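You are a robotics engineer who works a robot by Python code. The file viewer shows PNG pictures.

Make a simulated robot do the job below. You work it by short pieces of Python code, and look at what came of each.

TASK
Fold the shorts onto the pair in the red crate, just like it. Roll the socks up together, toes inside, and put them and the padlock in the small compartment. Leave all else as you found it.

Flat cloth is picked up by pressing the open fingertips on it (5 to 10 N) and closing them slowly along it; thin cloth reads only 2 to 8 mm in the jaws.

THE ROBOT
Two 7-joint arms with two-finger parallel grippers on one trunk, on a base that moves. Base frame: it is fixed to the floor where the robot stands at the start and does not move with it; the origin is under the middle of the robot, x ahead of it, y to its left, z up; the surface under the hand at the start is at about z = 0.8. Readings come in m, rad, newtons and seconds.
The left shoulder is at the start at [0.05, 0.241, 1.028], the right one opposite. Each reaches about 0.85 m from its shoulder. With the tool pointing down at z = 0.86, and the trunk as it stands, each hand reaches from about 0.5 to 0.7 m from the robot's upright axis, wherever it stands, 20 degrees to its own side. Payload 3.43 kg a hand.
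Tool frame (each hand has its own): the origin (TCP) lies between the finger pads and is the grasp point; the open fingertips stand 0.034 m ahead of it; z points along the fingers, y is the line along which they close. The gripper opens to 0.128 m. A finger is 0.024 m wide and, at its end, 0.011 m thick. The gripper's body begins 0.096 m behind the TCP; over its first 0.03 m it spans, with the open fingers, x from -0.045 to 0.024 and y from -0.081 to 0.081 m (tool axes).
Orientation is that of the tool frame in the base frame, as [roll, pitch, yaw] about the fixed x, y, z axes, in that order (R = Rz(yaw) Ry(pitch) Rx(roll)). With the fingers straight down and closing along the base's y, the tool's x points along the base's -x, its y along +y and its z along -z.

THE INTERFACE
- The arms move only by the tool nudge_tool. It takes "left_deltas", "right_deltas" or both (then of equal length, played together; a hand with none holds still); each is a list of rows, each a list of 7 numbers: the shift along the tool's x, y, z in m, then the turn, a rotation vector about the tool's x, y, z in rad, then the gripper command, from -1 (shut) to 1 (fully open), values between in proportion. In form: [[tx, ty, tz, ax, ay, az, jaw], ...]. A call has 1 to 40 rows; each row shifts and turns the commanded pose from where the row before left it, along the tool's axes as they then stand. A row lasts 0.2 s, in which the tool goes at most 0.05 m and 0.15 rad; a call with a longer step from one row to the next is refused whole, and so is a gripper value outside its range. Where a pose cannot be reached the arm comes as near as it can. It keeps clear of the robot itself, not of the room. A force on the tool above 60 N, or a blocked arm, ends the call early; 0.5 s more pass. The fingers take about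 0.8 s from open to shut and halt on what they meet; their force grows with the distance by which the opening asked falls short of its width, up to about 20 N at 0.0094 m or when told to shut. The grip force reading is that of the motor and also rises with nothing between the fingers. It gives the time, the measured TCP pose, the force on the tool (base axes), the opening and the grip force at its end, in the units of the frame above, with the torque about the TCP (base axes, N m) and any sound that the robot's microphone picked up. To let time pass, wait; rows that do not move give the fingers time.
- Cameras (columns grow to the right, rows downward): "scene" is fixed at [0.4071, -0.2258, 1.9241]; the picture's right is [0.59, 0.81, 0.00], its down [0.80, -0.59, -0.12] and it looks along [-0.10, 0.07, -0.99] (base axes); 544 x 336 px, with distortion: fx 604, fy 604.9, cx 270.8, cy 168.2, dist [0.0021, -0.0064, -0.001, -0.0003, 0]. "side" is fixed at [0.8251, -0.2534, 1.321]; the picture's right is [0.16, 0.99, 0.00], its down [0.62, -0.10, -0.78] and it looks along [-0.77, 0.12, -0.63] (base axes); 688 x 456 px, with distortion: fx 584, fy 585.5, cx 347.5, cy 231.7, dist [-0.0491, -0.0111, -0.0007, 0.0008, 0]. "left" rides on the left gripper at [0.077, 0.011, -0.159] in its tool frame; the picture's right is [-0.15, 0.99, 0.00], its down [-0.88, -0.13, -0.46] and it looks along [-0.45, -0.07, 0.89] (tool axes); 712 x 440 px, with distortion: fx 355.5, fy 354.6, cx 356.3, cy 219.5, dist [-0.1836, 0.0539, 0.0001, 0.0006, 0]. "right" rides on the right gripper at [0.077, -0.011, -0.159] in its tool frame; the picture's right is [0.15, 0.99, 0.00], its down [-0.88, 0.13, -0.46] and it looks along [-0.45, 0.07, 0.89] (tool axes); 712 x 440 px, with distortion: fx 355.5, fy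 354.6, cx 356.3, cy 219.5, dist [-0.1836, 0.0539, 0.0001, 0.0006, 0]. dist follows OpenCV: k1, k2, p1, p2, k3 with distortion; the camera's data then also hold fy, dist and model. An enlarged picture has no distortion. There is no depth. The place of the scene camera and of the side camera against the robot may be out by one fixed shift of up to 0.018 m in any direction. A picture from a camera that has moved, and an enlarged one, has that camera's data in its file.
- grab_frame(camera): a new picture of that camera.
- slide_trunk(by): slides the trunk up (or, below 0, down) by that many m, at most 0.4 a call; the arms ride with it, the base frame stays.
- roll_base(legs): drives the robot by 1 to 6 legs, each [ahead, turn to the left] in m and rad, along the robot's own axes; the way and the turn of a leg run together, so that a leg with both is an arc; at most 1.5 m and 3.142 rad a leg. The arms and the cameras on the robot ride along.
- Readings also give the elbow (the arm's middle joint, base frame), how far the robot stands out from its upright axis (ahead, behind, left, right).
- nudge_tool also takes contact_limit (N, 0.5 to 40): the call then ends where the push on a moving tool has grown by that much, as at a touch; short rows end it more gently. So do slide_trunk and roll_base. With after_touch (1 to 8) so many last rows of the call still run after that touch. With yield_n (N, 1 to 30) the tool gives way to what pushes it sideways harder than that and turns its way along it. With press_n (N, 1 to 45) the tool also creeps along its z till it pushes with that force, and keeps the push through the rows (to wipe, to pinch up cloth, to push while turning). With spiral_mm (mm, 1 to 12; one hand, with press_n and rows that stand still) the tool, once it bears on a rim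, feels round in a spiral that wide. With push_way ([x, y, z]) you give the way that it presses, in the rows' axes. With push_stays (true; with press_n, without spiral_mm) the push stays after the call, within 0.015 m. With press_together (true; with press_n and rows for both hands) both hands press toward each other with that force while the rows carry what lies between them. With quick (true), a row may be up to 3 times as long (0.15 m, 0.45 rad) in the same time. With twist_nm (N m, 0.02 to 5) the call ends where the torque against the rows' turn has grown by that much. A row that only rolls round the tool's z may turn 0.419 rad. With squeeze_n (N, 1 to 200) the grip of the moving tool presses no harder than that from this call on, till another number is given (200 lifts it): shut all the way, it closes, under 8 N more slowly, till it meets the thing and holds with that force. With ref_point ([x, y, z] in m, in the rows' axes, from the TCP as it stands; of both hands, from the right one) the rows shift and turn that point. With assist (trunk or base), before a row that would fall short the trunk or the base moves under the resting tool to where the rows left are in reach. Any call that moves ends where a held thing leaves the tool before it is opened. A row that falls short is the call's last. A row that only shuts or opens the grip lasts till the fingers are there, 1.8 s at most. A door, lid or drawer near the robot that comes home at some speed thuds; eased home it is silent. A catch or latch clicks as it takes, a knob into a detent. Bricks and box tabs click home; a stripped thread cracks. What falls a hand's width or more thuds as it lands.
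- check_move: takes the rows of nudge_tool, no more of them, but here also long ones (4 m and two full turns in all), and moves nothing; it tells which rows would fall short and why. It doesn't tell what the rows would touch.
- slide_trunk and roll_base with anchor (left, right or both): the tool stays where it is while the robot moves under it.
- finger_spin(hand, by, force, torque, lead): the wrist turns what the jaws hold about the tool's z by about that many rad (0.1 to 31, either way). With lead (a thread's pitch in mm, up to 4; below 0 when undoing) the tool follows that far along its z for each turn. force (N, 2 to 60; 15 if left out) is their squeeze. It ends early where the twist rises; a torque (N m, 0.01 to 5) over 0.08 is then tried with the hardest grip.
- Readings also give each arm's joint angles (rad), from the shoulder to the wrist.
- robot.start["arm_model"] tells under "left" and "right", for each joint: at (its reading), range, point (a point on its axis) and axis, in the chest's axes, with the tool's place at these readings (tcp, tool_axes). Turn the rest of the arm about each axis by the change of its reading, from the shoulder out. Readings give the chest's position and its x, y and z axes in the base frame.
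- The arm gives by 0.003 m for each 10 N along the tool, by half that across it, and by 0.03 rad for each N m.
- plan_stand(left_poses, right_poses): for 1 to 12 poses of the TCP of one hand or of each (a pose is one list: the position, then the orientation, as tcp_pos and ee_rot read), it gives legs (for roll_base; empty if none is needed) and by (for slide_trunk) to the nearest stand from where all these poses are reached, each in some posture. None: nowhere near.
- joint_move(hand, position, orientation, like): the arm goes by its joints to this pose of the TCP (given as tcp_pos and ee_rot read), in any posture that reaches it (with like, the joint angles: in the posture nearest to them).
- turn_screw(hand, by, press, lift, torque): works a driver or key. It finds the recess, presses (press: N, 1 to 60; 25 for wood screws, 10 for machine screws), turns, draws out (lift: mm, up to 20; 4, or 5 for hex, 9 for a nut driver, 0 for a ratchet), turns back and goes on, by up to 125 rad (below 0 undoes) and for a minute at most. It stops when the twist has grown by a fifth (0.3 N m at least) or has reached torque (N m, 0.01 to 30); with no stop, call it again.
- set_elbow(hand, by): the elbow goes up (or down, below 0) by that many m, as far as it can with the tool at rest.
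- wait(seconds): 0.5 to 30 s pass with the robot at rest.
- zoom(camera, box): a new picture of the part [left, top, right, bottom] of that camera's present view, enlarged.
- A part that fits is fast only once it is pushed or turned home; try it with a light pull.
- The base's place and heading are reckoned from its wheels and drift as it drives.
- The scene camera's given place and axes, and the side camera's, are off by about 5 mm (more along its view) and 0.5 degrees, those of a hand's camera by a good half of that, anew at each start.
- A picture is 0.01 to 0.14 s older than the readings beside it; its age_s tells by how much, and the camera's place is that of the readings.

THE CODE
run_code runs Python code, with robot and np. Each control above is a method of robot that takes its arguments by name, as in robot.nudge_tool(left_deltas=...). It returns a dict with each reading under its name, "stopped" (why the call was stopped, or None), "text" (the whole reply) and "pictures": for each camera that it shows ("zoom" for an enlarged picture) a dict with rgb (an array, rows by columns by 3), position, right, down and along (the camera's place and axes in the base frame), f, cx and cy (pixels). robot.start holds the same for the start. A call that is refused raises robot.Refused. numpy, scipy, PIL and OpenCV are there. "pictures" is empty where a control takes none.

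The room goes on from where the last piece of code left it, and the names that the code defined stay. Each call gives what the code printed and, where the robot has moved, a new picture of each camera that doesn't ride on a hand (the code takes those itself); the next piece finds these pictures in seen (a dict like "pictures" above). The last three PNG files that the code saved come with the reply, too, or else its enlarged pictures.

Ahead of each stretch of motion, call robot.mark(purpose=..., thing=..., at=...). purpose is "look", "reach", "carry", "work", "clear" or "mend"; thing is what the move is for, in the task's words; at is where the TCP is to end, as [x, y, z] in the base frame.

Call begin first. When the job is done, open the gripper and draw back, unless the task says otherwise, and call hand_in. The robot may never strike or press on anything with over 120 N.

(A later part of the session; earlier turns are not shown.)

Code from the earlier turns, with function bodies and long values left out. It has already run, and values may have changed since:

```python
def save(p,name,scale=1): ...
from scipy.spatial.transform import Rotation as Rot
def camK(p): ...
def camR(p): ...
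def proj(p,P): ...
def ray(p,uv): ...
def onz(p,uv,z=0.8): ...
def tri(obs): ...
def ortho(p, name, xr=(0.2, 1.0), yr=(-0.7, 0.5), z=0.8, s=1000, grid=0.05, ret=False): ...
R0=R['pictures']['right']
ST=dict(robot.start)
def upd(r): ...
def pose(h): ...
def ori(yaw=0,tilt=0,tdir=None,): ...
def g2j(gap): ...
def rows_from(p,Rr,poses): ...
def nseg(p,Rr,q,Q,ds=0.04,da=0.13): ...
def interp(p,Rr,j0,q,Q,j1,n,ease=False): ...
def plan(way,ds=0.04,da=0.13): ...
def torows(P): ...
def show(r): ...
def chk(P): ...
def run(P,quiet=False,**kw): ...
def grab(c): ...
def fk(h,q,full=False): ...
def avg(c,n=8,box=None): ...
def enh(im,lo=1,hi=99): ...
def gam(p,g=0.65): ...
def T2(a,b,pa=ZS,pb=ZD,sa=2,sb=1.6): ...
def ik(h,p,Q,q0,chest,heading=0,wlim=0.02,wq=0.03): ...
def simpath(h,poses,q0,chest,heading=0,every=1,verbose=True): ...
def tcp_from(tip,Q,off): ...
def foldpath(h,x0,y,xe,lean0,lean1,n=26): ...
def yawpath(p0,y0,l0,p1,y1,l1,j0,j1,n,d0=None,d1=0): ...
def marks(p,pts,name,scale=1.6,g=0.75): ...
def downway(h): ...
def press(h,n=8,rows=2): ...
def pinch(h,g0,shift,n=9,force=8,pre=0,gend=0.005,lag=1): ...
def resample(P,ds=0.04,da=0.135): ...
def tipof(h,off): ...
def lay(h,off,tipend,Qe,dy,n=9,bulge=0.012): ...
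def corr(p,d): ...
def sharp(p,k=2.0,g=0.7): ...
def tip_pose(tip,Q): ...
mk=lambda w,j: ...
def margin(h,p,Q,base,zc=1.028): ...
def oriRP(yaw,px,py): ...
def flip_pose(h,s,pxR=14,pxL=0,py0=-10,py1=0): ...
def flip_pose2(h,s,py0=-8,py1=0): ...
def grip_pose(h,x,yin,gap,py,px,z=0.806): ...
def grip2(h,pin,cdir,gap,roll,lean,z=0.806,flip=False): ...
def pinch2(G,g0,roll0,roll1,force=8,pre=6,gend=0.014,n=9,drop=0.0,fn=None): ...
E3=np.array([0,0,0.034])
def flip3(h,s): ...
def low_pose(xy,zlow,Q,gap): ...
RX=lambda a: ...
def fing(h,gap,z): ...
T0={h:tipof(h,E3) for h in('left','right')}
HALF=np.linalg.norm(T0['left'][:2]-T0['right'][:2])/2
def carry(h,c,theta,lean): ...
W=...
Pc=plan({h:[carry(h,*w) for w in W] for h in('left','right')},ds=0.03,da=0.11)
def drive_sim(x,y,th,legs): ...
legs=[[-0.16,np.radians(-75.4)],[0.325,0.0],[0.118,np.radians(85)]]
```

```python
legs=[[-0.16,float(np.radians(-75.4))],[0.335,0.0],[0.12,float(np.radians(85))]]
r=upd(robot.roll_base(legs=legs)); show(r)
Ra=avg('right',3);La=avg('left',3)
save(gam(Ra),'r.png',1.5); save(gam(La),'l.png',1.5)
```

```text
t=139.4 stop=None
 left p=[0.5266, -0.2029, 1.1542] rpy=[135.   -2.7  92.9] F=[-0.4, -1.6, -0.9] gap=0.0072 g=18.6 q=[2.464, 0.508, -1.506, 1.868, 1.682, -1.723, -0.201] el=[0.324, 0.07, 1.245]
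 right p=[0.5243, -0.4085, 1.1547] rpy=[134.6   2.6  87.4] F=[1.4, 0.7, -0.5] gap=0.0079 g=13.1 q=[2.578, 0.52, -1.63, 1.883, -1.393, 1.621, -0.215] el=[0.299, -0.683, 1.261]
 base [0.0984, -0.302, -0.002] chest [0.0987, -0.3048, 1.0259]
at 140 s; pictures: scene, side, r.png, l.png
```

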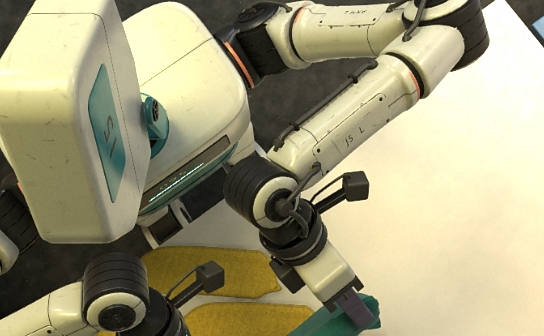

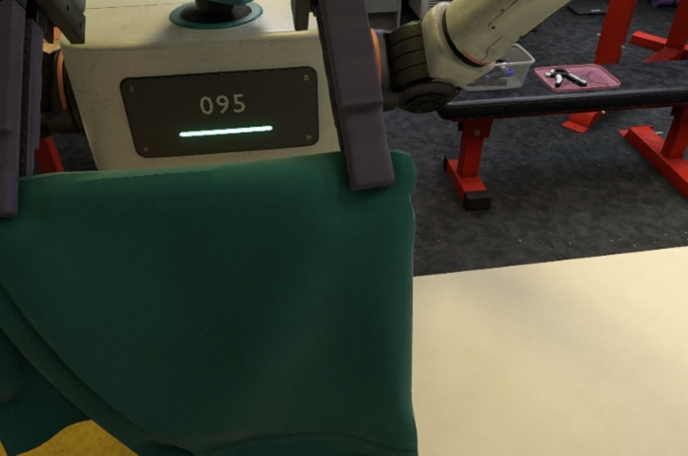

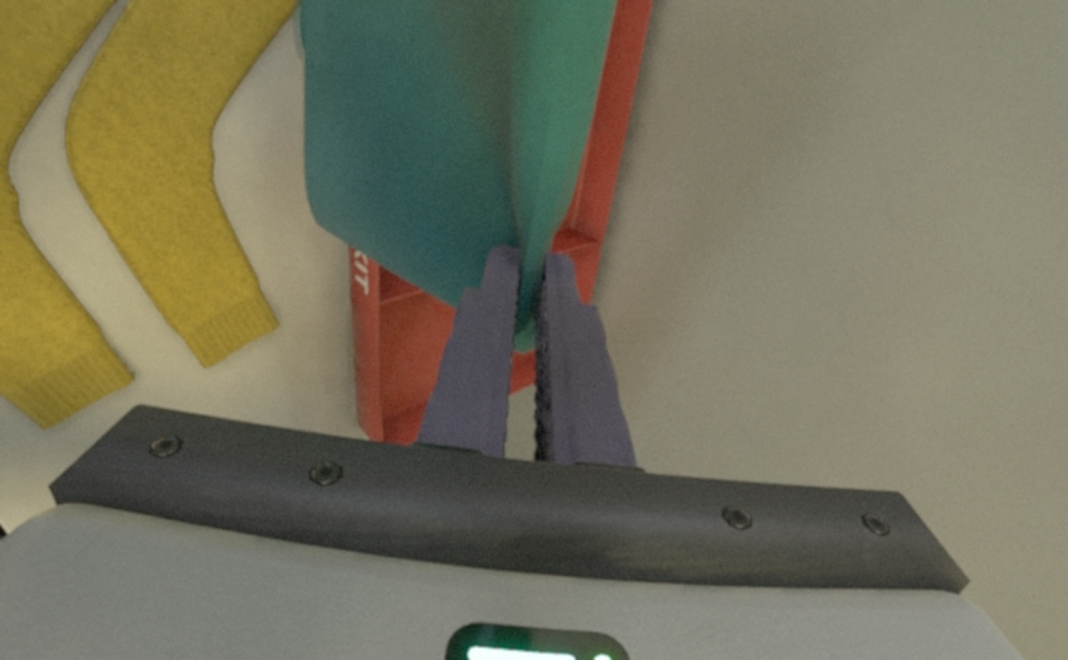

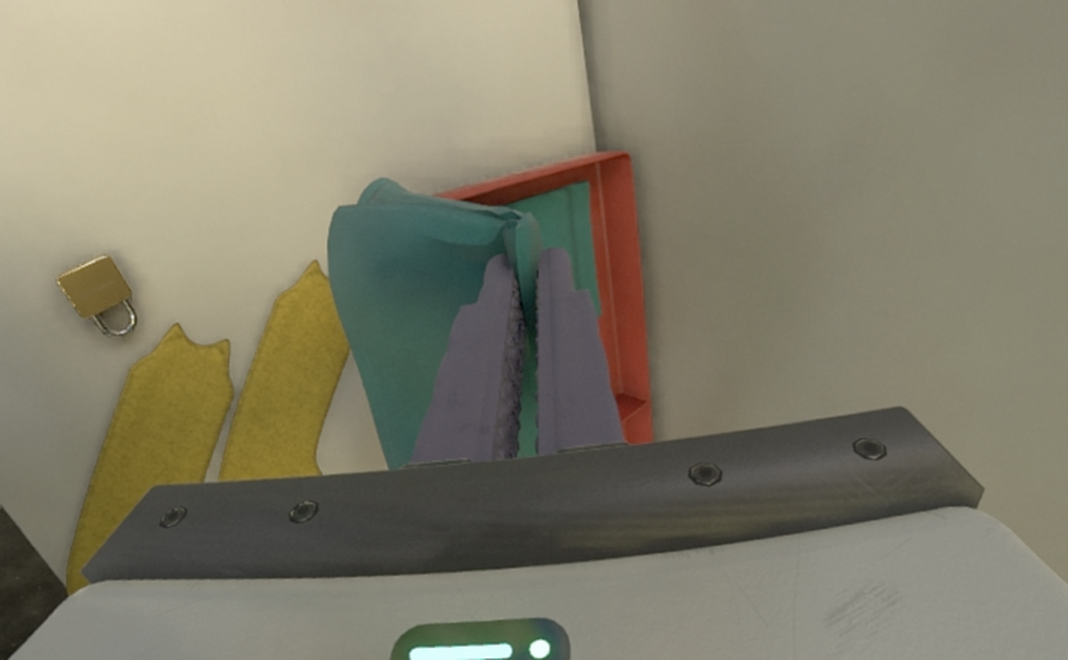

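```python
s=1.5
print('toe spike (0.4495,-0.2489)',onz(La,[(178/s,322/s)],0.803))
print('far toe spike (0.579,-0.235)',onz(La,[(316/s,259/s)],0.803))
print('rim corner (0.973,-0.2116)',onz(La,[(629/s,154/s)],0.86))
print('model waist corner (0.948,-0.243)',onz(La,[(588/s,181/s)],0.812))
print('divider top far (0.970,-0.581)',onz(La,[(645/s,403/s)],0.856),onz(Ra,[(597/s,240/s)],0.856))
print('divider top tri',tri([(La,(645/s,403/s)),(Ra,(597/s,240/s))]))
print('wall foot',onz(La,[(577/s,1/s),(595/s,150/s)],0.8))
print('near rim',onz(Ra,[(380/s,270/s),(384/s,435/s)],0.86))
print('cuff corners',onz(Ra,[(207/s,367/s),(279/s,326/s),(47/s,429/s),(134/s,379/s)],0.803))
print('old cuff',onz(R0,[(100/1.5,132/1.5),(143/1.5,249/1.5),(146/1.5,323/1.5)],0.803))
save(gam(avg('side',3,[0,100,520,456])),'a.png',1.6)
```

```text
toe spike (0.4495,-0.2489) [[ 0.4553 -0.2436  0.803 ]]
far toe spike (0.579,-0.235) [[ 0.5838 -0.2321  0.803 ]]
rim corner (0.973,-0.2116) [[ 0.9823 -0.2081  0.86  ]]
model waist corner (0.948,-0.243) [[ 0.9529 -0.2373  0.812 ]]
divider top far (0.970,-0.581) [[ 0.9796 -0.5759  0.856 ]] [[ 0.9765 -0.5705  0.856 ]]
divider top tri (array([ 0.9665, -0.566 ,  0.8644]), [[-0.5, -0.1], [0.5, 0.2]])
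wall foot [[ 0.9882 -0.0099  0.8   ]
 [ 0.9882 -0.2017  0.8   ]]
near rim [[ 0.6411 -0.5402  0.86  ]
 [ 0.6444 -0.7474  0.86  ]]
cuff corners [[ 0.4869 -0.627   0.803 ]
 [ 0.5607 -0.6056  0.803 ]
 [ 0.351  -0.6389  0.803 ]
 [ 0.4244 -0.6164  0.803 ]]
old cuff [[ 0.3416 -0.6438  0.803 ]
 [ 0.4189 -0.6252  0.803 ]
 [ 0.4778 -0.6342  0.803 ]]
at 140 s; pictures: a.png
```

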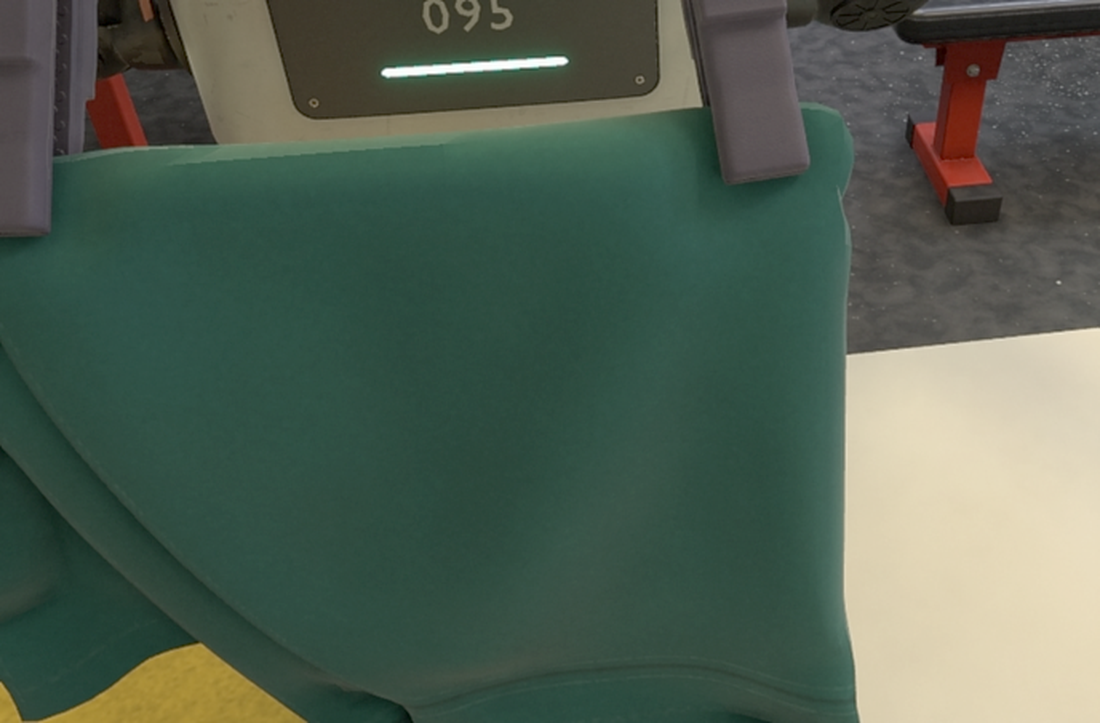

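```python
YC=-0.370
def place(h,x,z,lean,yc=None,toe=0):
    yc=YC if yc is None else yc
    t=np.array([x,yc+HALF*(1 if h=='left' else -1),z])
    Q=Rot.from_euler('z',90,degrees=True)*oriRP(180,(4+toe) if h=='left' else -4,-lean)
    if h=='left' and toe:
        Q=Rot.from_euler('z',90-toe,degrees=True)*oriRP(180,4,-lean)
    return t-Q.apply(E3),Q,-1
W=[(0.70,1.135,56,-0.35,2),(0.85,1.13,70,None,5),(0.922,1.115,76,None,6)]
W2=[(0.922,1.075,76,None,6),(0.89,1.03,70,None,6),(0.83,0.968,58,None,5),(0.77,0.908,42,None,3),(0.73,0.865,28,None,1),(0.708,0.836,20,None,0)]
Ph=plan({h:[place(h,*w) for w in W] for h in('left','right')},ds=0.025,da=0.1)
Pall=plan({h:[place(h,*w) for w in W+W2] for h in('left','right')},ds=0.035,da=0.12); print(len(Pall['left'])); c=chk(Pall)
if 'every row' in c['text']:
    r=run(Ph)
    Ra=avg('right',3);La=avg('left',3)
    save(gam(Ra),'r.png',1.5); save(gam(La),'l.png',1.5)
```

```text
28
check: every row is in reach
t=144.6 stop=None
 left p=[0.8888, -0.2644, 1.1228] rpy=[104.2  -0.8  87.6] F=[0.0, -3.1, 1.4] gap=0.0072 g=18.6 q=[1.963, 0.084, -1.789, 0.892, 0.867, -0.826, -0.41] el=[0.437, -0.057, 1.141]
 right p=[0.8887, -0.4728, 1.1234] rpy=[104.3   1.1  86.2] F=[0.6, 0.0, 1.7] gap=0.0077 g=12.5 q=[2.042, 0.34, -1.916, 1.091, -2.264, 0.812, -0.351] el=[0.418, -0.632, 1.155]
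 base [0.0985, -0.302, -0.002] chest [0.0989, -0.3049, 1.0258] 
  left joints allow a turn about the tool's z of: [2.793, -4.189] | right joints allow a turn about the tool's z of: [3.84, -2.967]
at 147 s; pictures: scene, side, r.png, l.png
```

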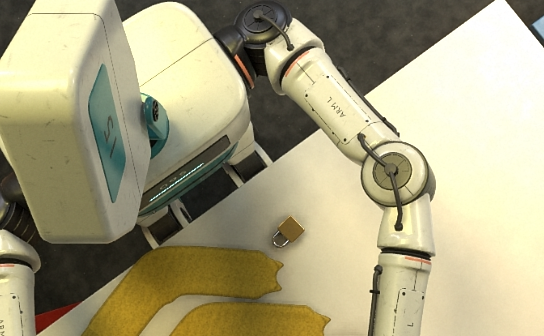

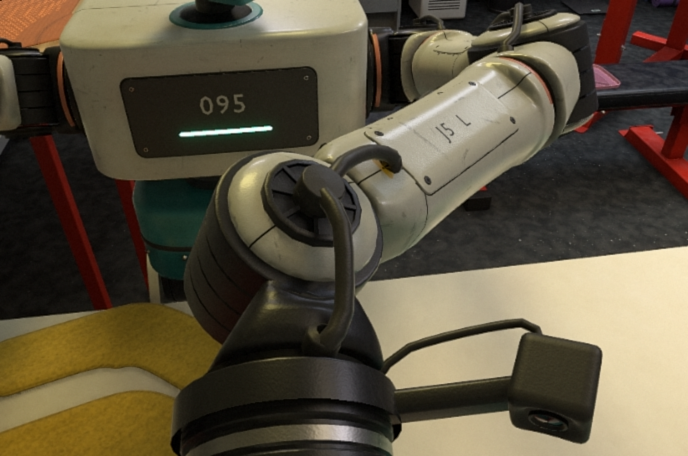

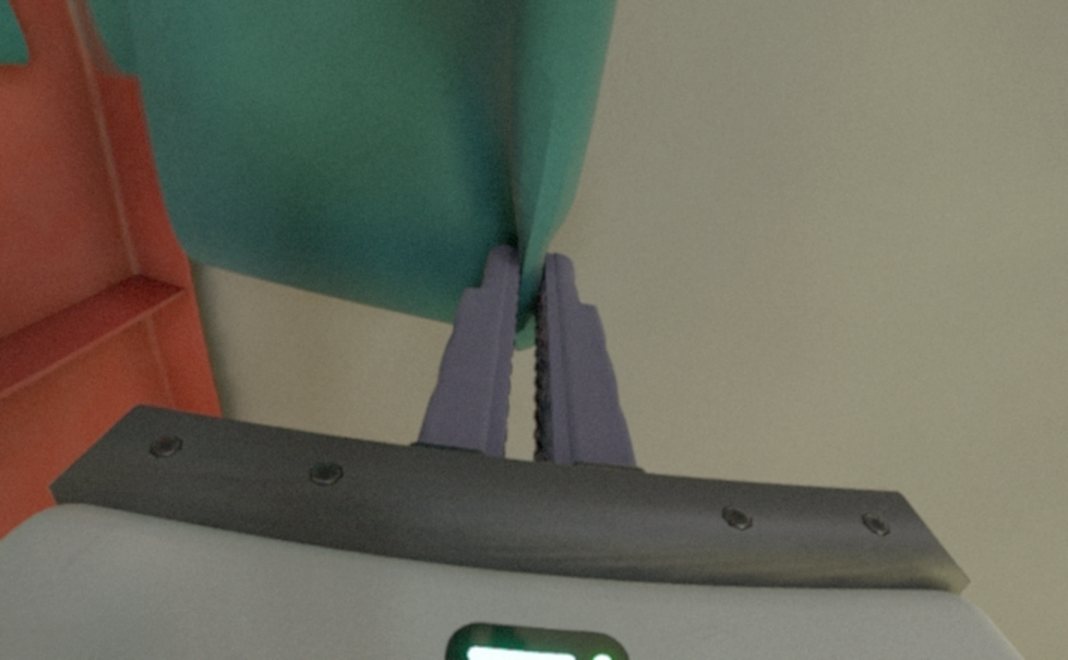

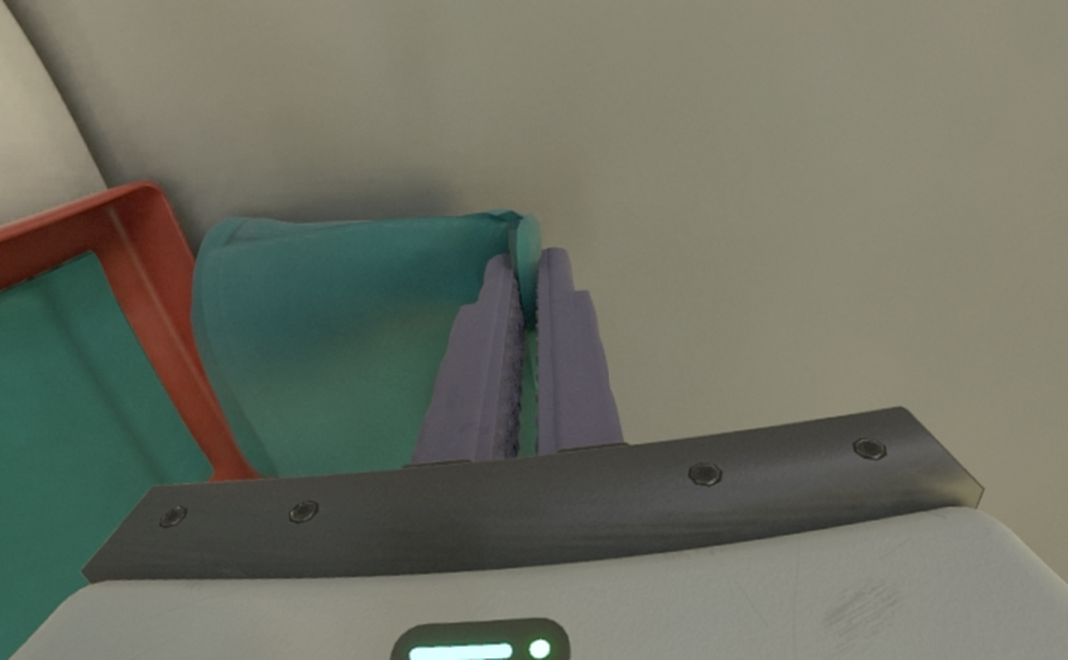

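```python
Z1=avg('right',6,[0,0,200,200]); save(gam(Z1,0.55),'a.png',1.6)
Z2=avg('left',6,[40,100,260,330]); save(gam(Z2,0.55),'b.png',1.6)
for z in(0.84,0.85,0.86,0.87,0.88,0.9): print(z,onz(Ra,[(110/1.5,70/1.5),(135/1.5,78/1.5)],z).round(3).tolist())
for z in(0.93,0.95,0.97): print('hem',z,onz(Ra,[(185/1.5,252/1.5)],z).round(3).tolist(),onz(La,[(222/1.5,220/1.5)],z).round(3).tolist())
```

```text
0.84 [[0.968, -0.428, 0.84], [0.983, -0.434, 0.84]]
0.85 [[0.96, -0.427, 0.85], [0.975, -0.432, 0.85]]
0.86 [[0.953, -0.426, 0.86], [0.967, -0.431, 0.86]]
0.87 [[0.946, -0.424, 0.87], [0.959, -0.429, 0.87]]
0.88 [[0.938, -0.423, 0.88], [0.951, -0.427, 0.88]]
0.9 [[0.923, -0.42, 0.9], [0.936, -0.424, 0.9]]
hem 0.93 [[0.924, -0.506, 0.93]] [[0.958, -0.232, 0.93]]
hem 0.95 [[0.907, -0.495, 0.95]] [[0.94, -0.228, 0.95]]
hem 0.97 [[0.89, -0.484, 0.97]] [[0.922, -0.224, 0.97]]
at 147 s; pictures: a.png, b.png
```

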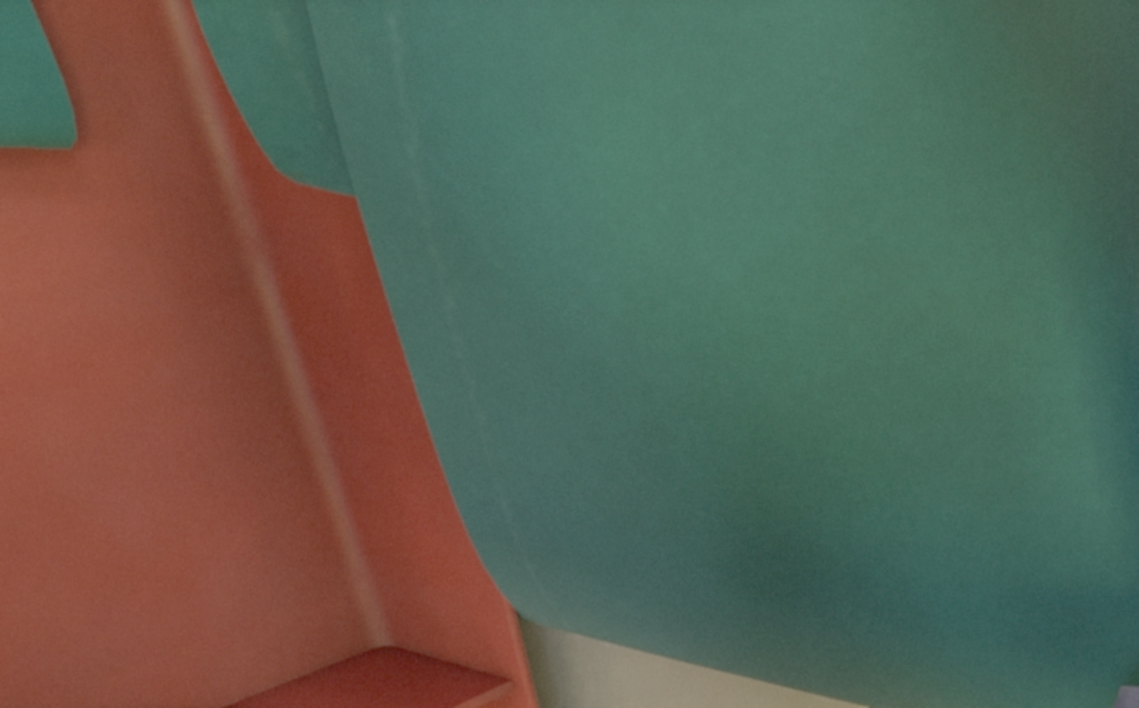

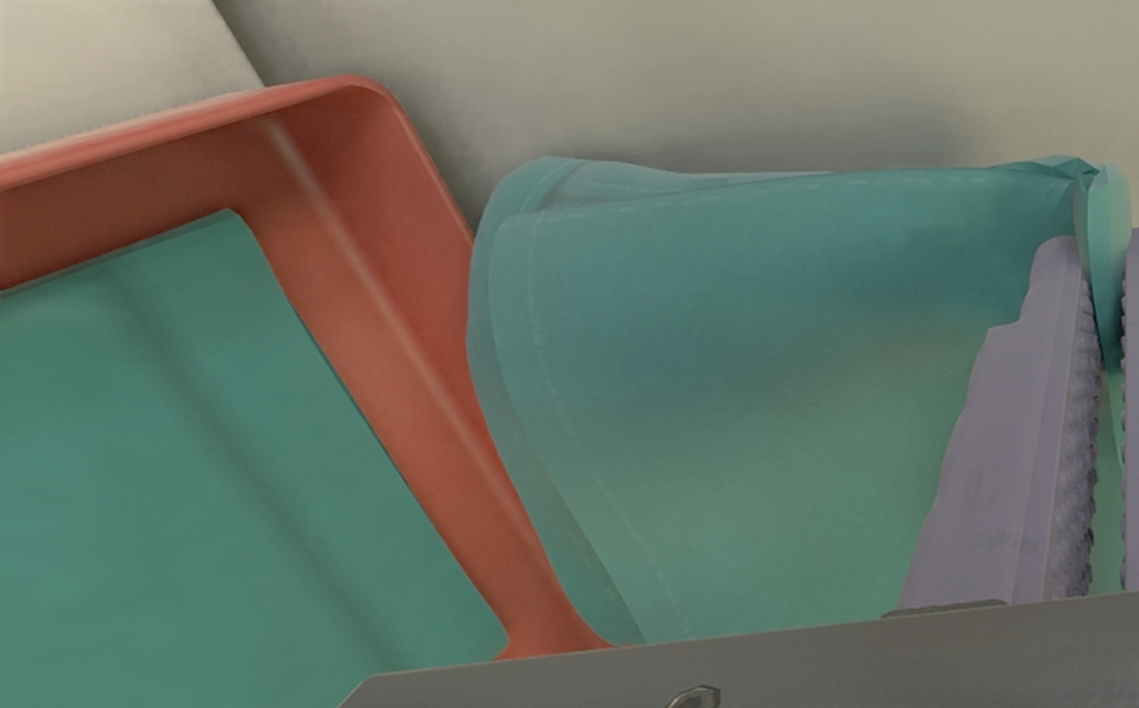

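```python
W2=[(0.900,1.105,75,None,6),(0.895,1.07,73,None,6)]
r=run(plan({h:[place(h,*w) for w in W2] for h in('left','right')},ds=0.012,da=0.1))
Ra=avg('right',3);La=avg('left',3)
Z1=avg('right',6,[0,0,300,240]); save(gam(Z1,0.55),'a.png',1.6)
Z2=avg('left',6,[40,60,380,330]); save(gam(Z2,0.55),'b.png',1.6)
```

```text
t=149.4 stop=None
 left p=[0.8626, -0.2645, 1.0804] rpy=[106.9  -1.3  87.9] F=[-0.9, -2.6, -0.4] gap=0.0072 g=18.7 q=[1.963, 0.159, -1.831, 1.11, 0.813, -0.911, -0.271] el=[0.436, -0.034, 1.138]
 right p=[0.8627, -0.4726, 1.0799] rpy=[106.6   1.3  86.4] F=[1.4, 1.5, 1.6] gap=0.0077 g=12.5 q=[2.028, 0.424, -1.929, 1.292, -2.344, 0.881, -0.234] el=[0.412, -0.656, 1.147]
 base [0.0985, -0.302, -0.002] chest [0.0989, -0.3049, 1.025] 
  left joints allow a turn about the tool's z of: [2.967, -4.189] | right joints allow a turn about the tool's z of: [3.84, -3.142]
at 151 s; pictures: scene, side, a.png, b.png
```

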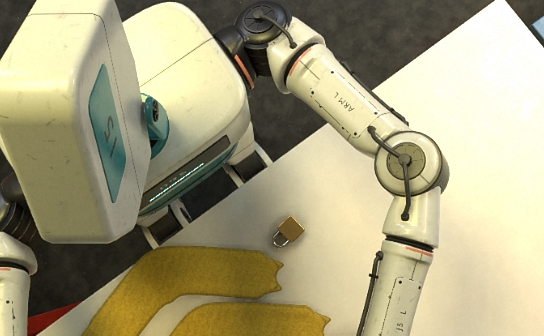

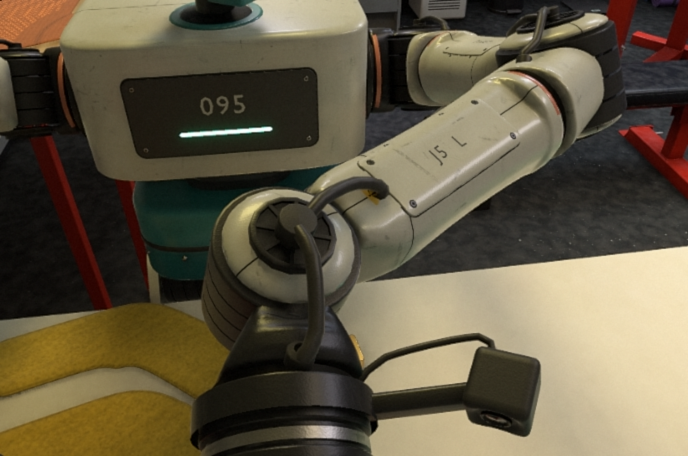

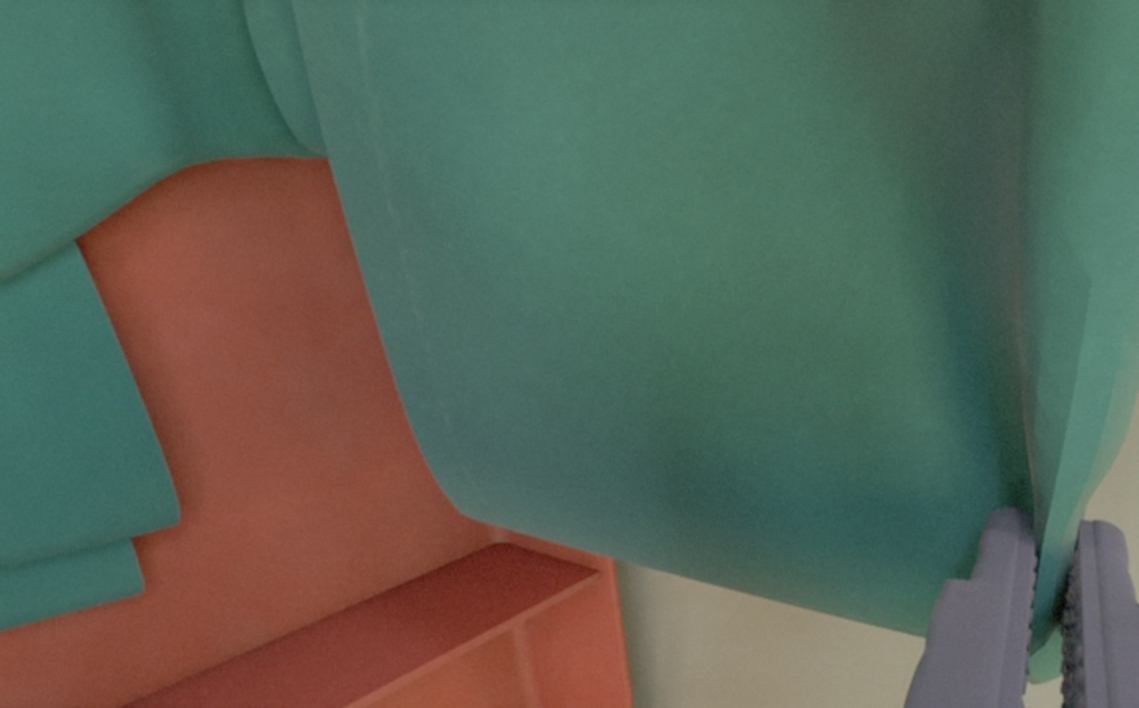

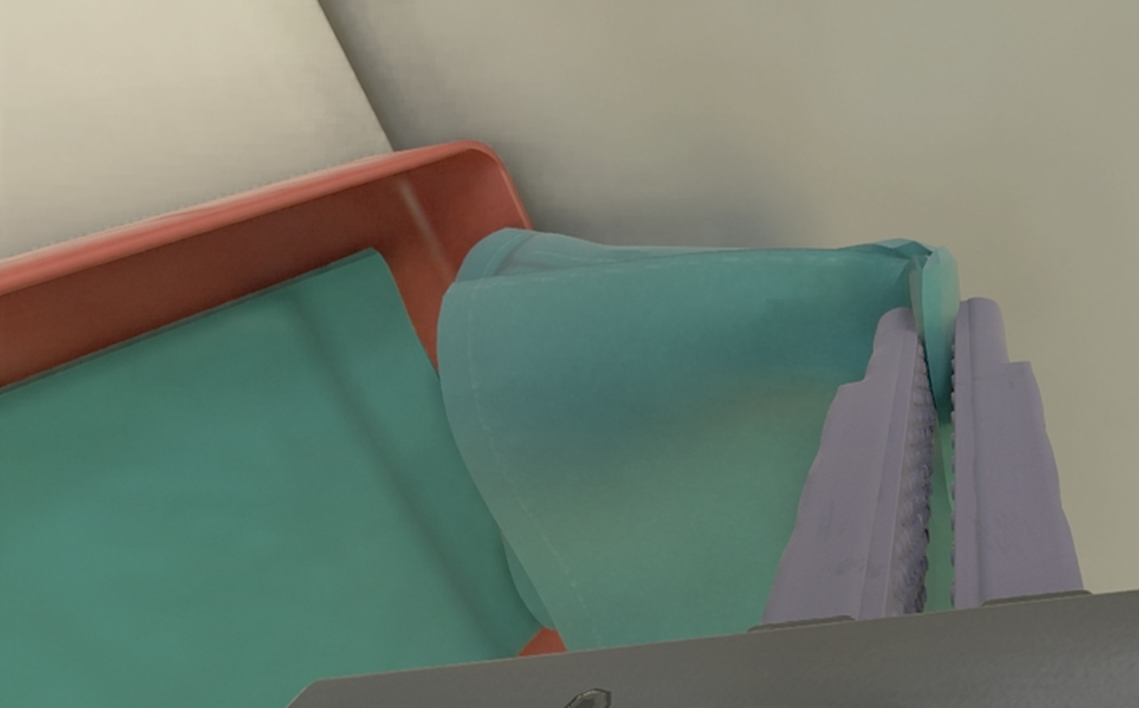

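```python
W2=[(0.882,1.045,71,None,6),(0.855,1.01,65,None,5),(0.81,0.962,54,None,4)]
r=run(plan({h:[place(h,*w) for w in W2] for h in('left','right')},ds=0.016,da=0.1))
Ra=avg('right',4);La=avg('left',4)
save(gam(Ra,0.55),'a.png',1.6); save(gam(La,0.55),'b.png',1.6)
```

```text
t=152.9 stop=None
 left p=[0.7824, -0.2652, 0.9816] rpy=[125.4  -2.3  89.2] F=[-0.8, -1.9, 0.6] gap=0.0070 g=17.7 q=[1.95, 0.234, -1.822, 1.386, 1.037, -1.148, -0.265] el=[0.435, -0.011, 1.135]
 right p=[0.7824, -0.4718, 0.9818] rpy=[125.7   2.2  86.6] F=[1.2, -0.8, 0.6] gap=0.0076 g=12.3 q=[2.04, 0.525, -1.944, 1.562, -2.084, 1.065, -0.288] el=[0.4, -0.685, 1.145]
 base [0.0985, -0.302, -0.002] chest [0.0988, -0.3048, 1.0262] 
  left joints allow a turn about the tool's z of: [2.793, -4.189] | right joints allow a turn about the tool's z of: [4.014, -2.793]
at 153 s; pictures: scene, side, a.png, b.png
```

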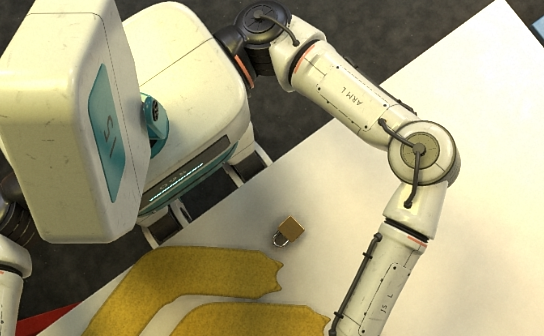

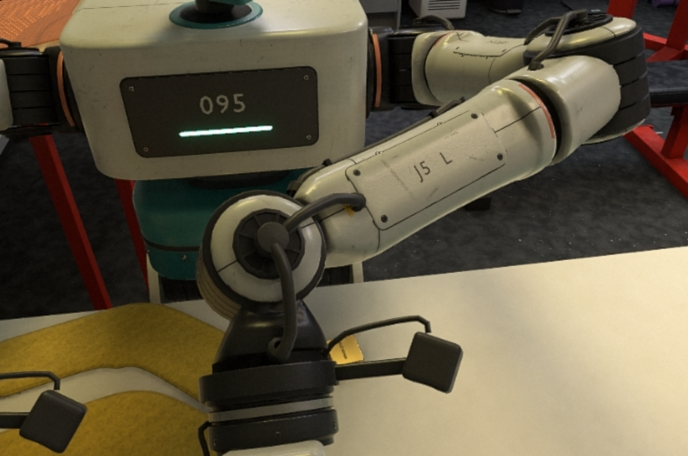

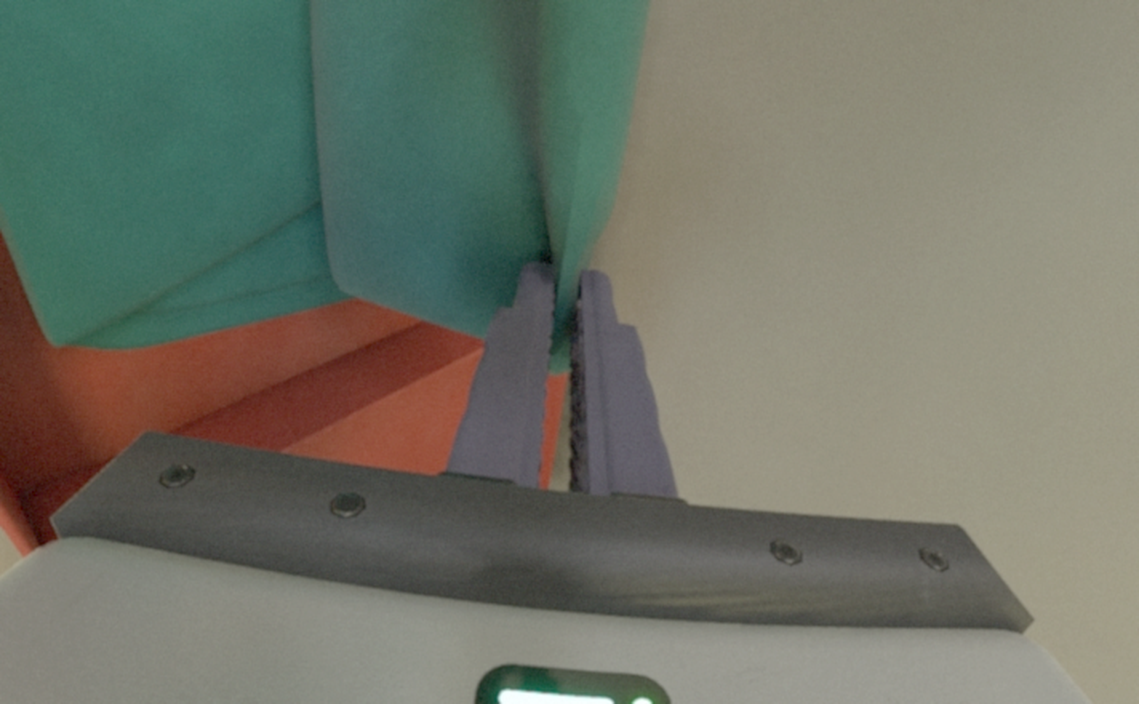

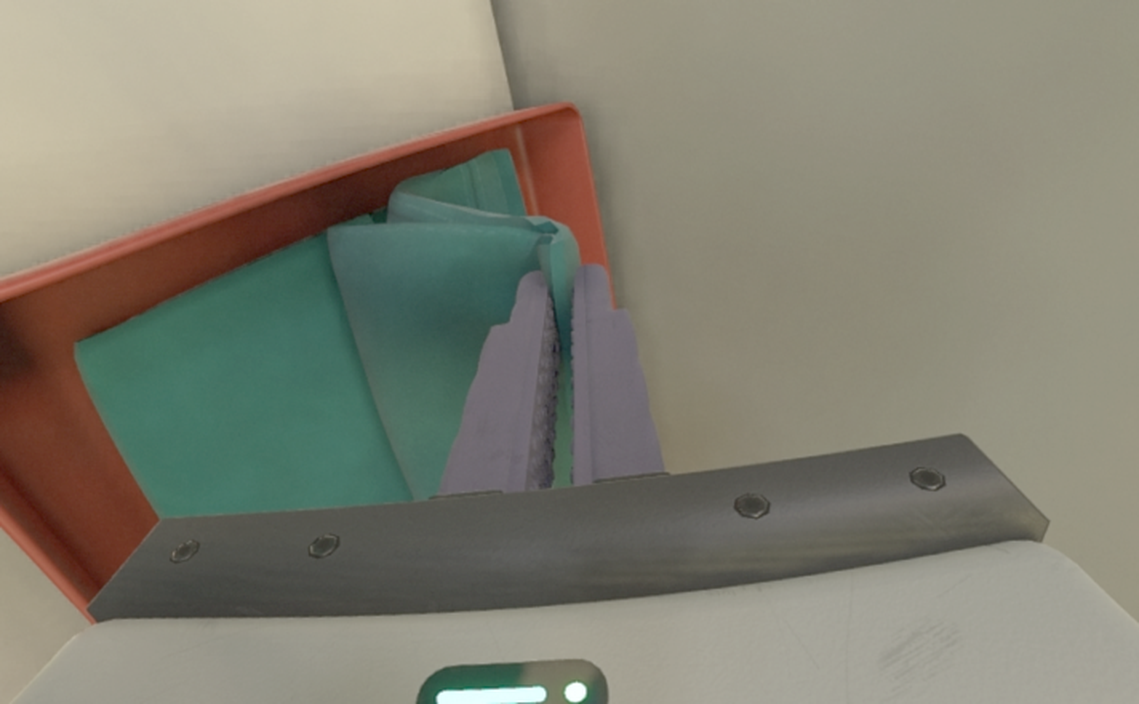

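```python
for z in(0.812,0.82,0.83,0.84): print(z,onz(La,[(328/1.6,228/1.6),(412/1.6,495/1.6),(505/1.6,150/1.6),(76/1.6,343/1.6)],z).round(3).tolist(),onz(Ra,[(338/1.6,288/1.6),(311/1.6,5/1.6),(54/1.6,345/1.6)],z).round(3).tolist())
Z2=avg('left',6,[170,70,380,220]); save(sharp(Z2,0.8,0.55),'b.png',1.6)
Z1=avg('right',6,[120,60,360,260]); save(sharp(Z1,0.8,0.55),'a.png',1.6)
```

```text
0.812 [[0.811, -0.234, 0.812], [0.8, -0.404, 0.812], [0.955, -0.226, 0.812], [0.684, -0.237, 0.812]] [[0.81, -0.526, 0.812], [0.8, -0.385, 0.812], [0.675, -0.509, 0.812]]
0.82 [[0.806, -0.233, 0.82], [0.796, -0.398, 0.82], [0.947, -0.225, 0.82], [0.684, -0.236, 0.82]] [[0.805, -0.521, 0.82], [0.796, -0.384, 0.82], [0.674, -0.505, 0.82]]
0.83 [[0.801, -0.231, 0.83], [0.791, -0.39, 0.83], [0.936, -0.224, 0.83], [0.683, -0.234, 0.83]] [[0.799, -0.516, 0.83], [0.79, -0.384, 0.83], [0.673, -0.5, 0.83]]
0.84 [[0.795, -0.23, 0.84], [0.786, -0.383, 0.84], [0.925, -0.223, 0.84], [0.682, -0.232, 0.84]] [[0.792, -0.51, 0.84], [0.784, -0.384, 0.84], [0.673, -0.495, 0.84]]
at 153 s; pictures: b.png, a.png
```

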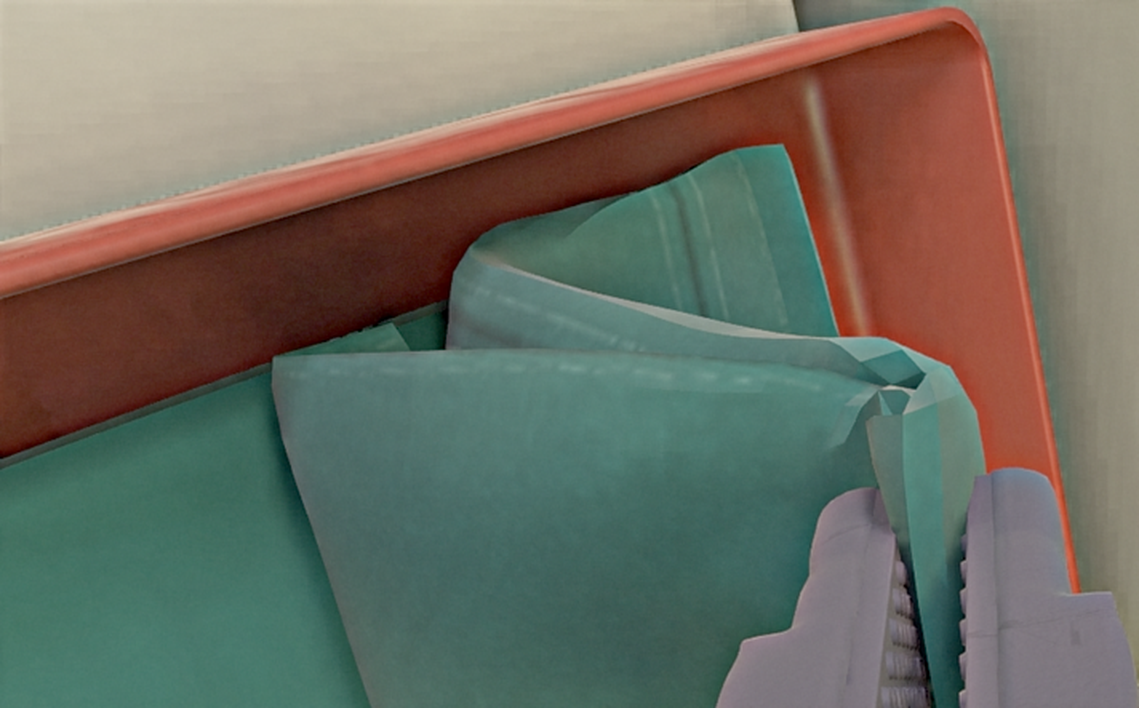

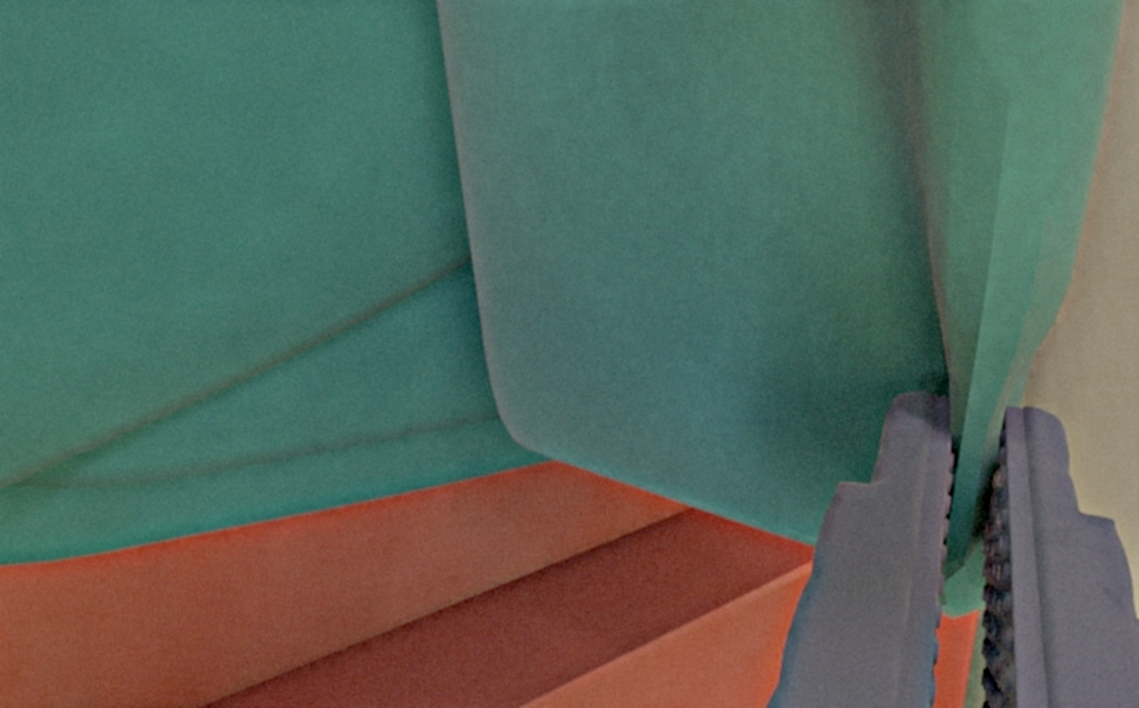

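```python
print(onz(Z2,[(395/1.6,323/1.6)],0.815))
W2=[(0.77,0.918,43,None,3),(0.73,0.872,30,None,1),(0.708,0.842,22,None,0)]
r=run(plan({h:[place(h,*w) for w in W2] for h in('left','right')},ds=0.016,da=0.08))
Ra=avg('right',4);La=avg('left',4)
save(sharp(Ra,0.6,0.55),'a.png',1.6); save(sharp(La,0.6,0.55),'b.png',1.6)
Z2=avg('left',6,[220,60,480,260]); save(sharp(Z2,0.8,0.55),'c.png',1.6)
```

```text
[[ 0.8355 -0.235   0.815 ]]
t=156.4 stop=None
 left p=[0.6945, -0.268, 0.8766] rpy=[158.2  -3.4  91.6] F=[1.9, -1.5, 4.5] gap=0.0070 g=18.2 q=[1.833, 0.176, -1.742, 1.279, 1.484, -1.415, -0.443] el=[0.448, -0.029, 1.102]
 right p=[0.6943, -0.4724, 0.8738] rpy=[158.2   3.5  88.4] F=[0.2, 0.2, 2.0] gap=0.0074 g=11.7 q=[1.953, 0.513, -1.918, 1.508, -1.583, 1.281, -0.565] el=[0.41, -0.682, 1.123]
 base [0.0985, -0.302, -0.002] chest [0.0984, -0.3048, 1.0249] 
  left joints allow a turn about the tool's z of: [2.443, -3.491] | right joints allow a turn about the tool's z of: [3.491, -2.443]
at 157 s; pictures: scene, side, a.png, b.png, c.png
```

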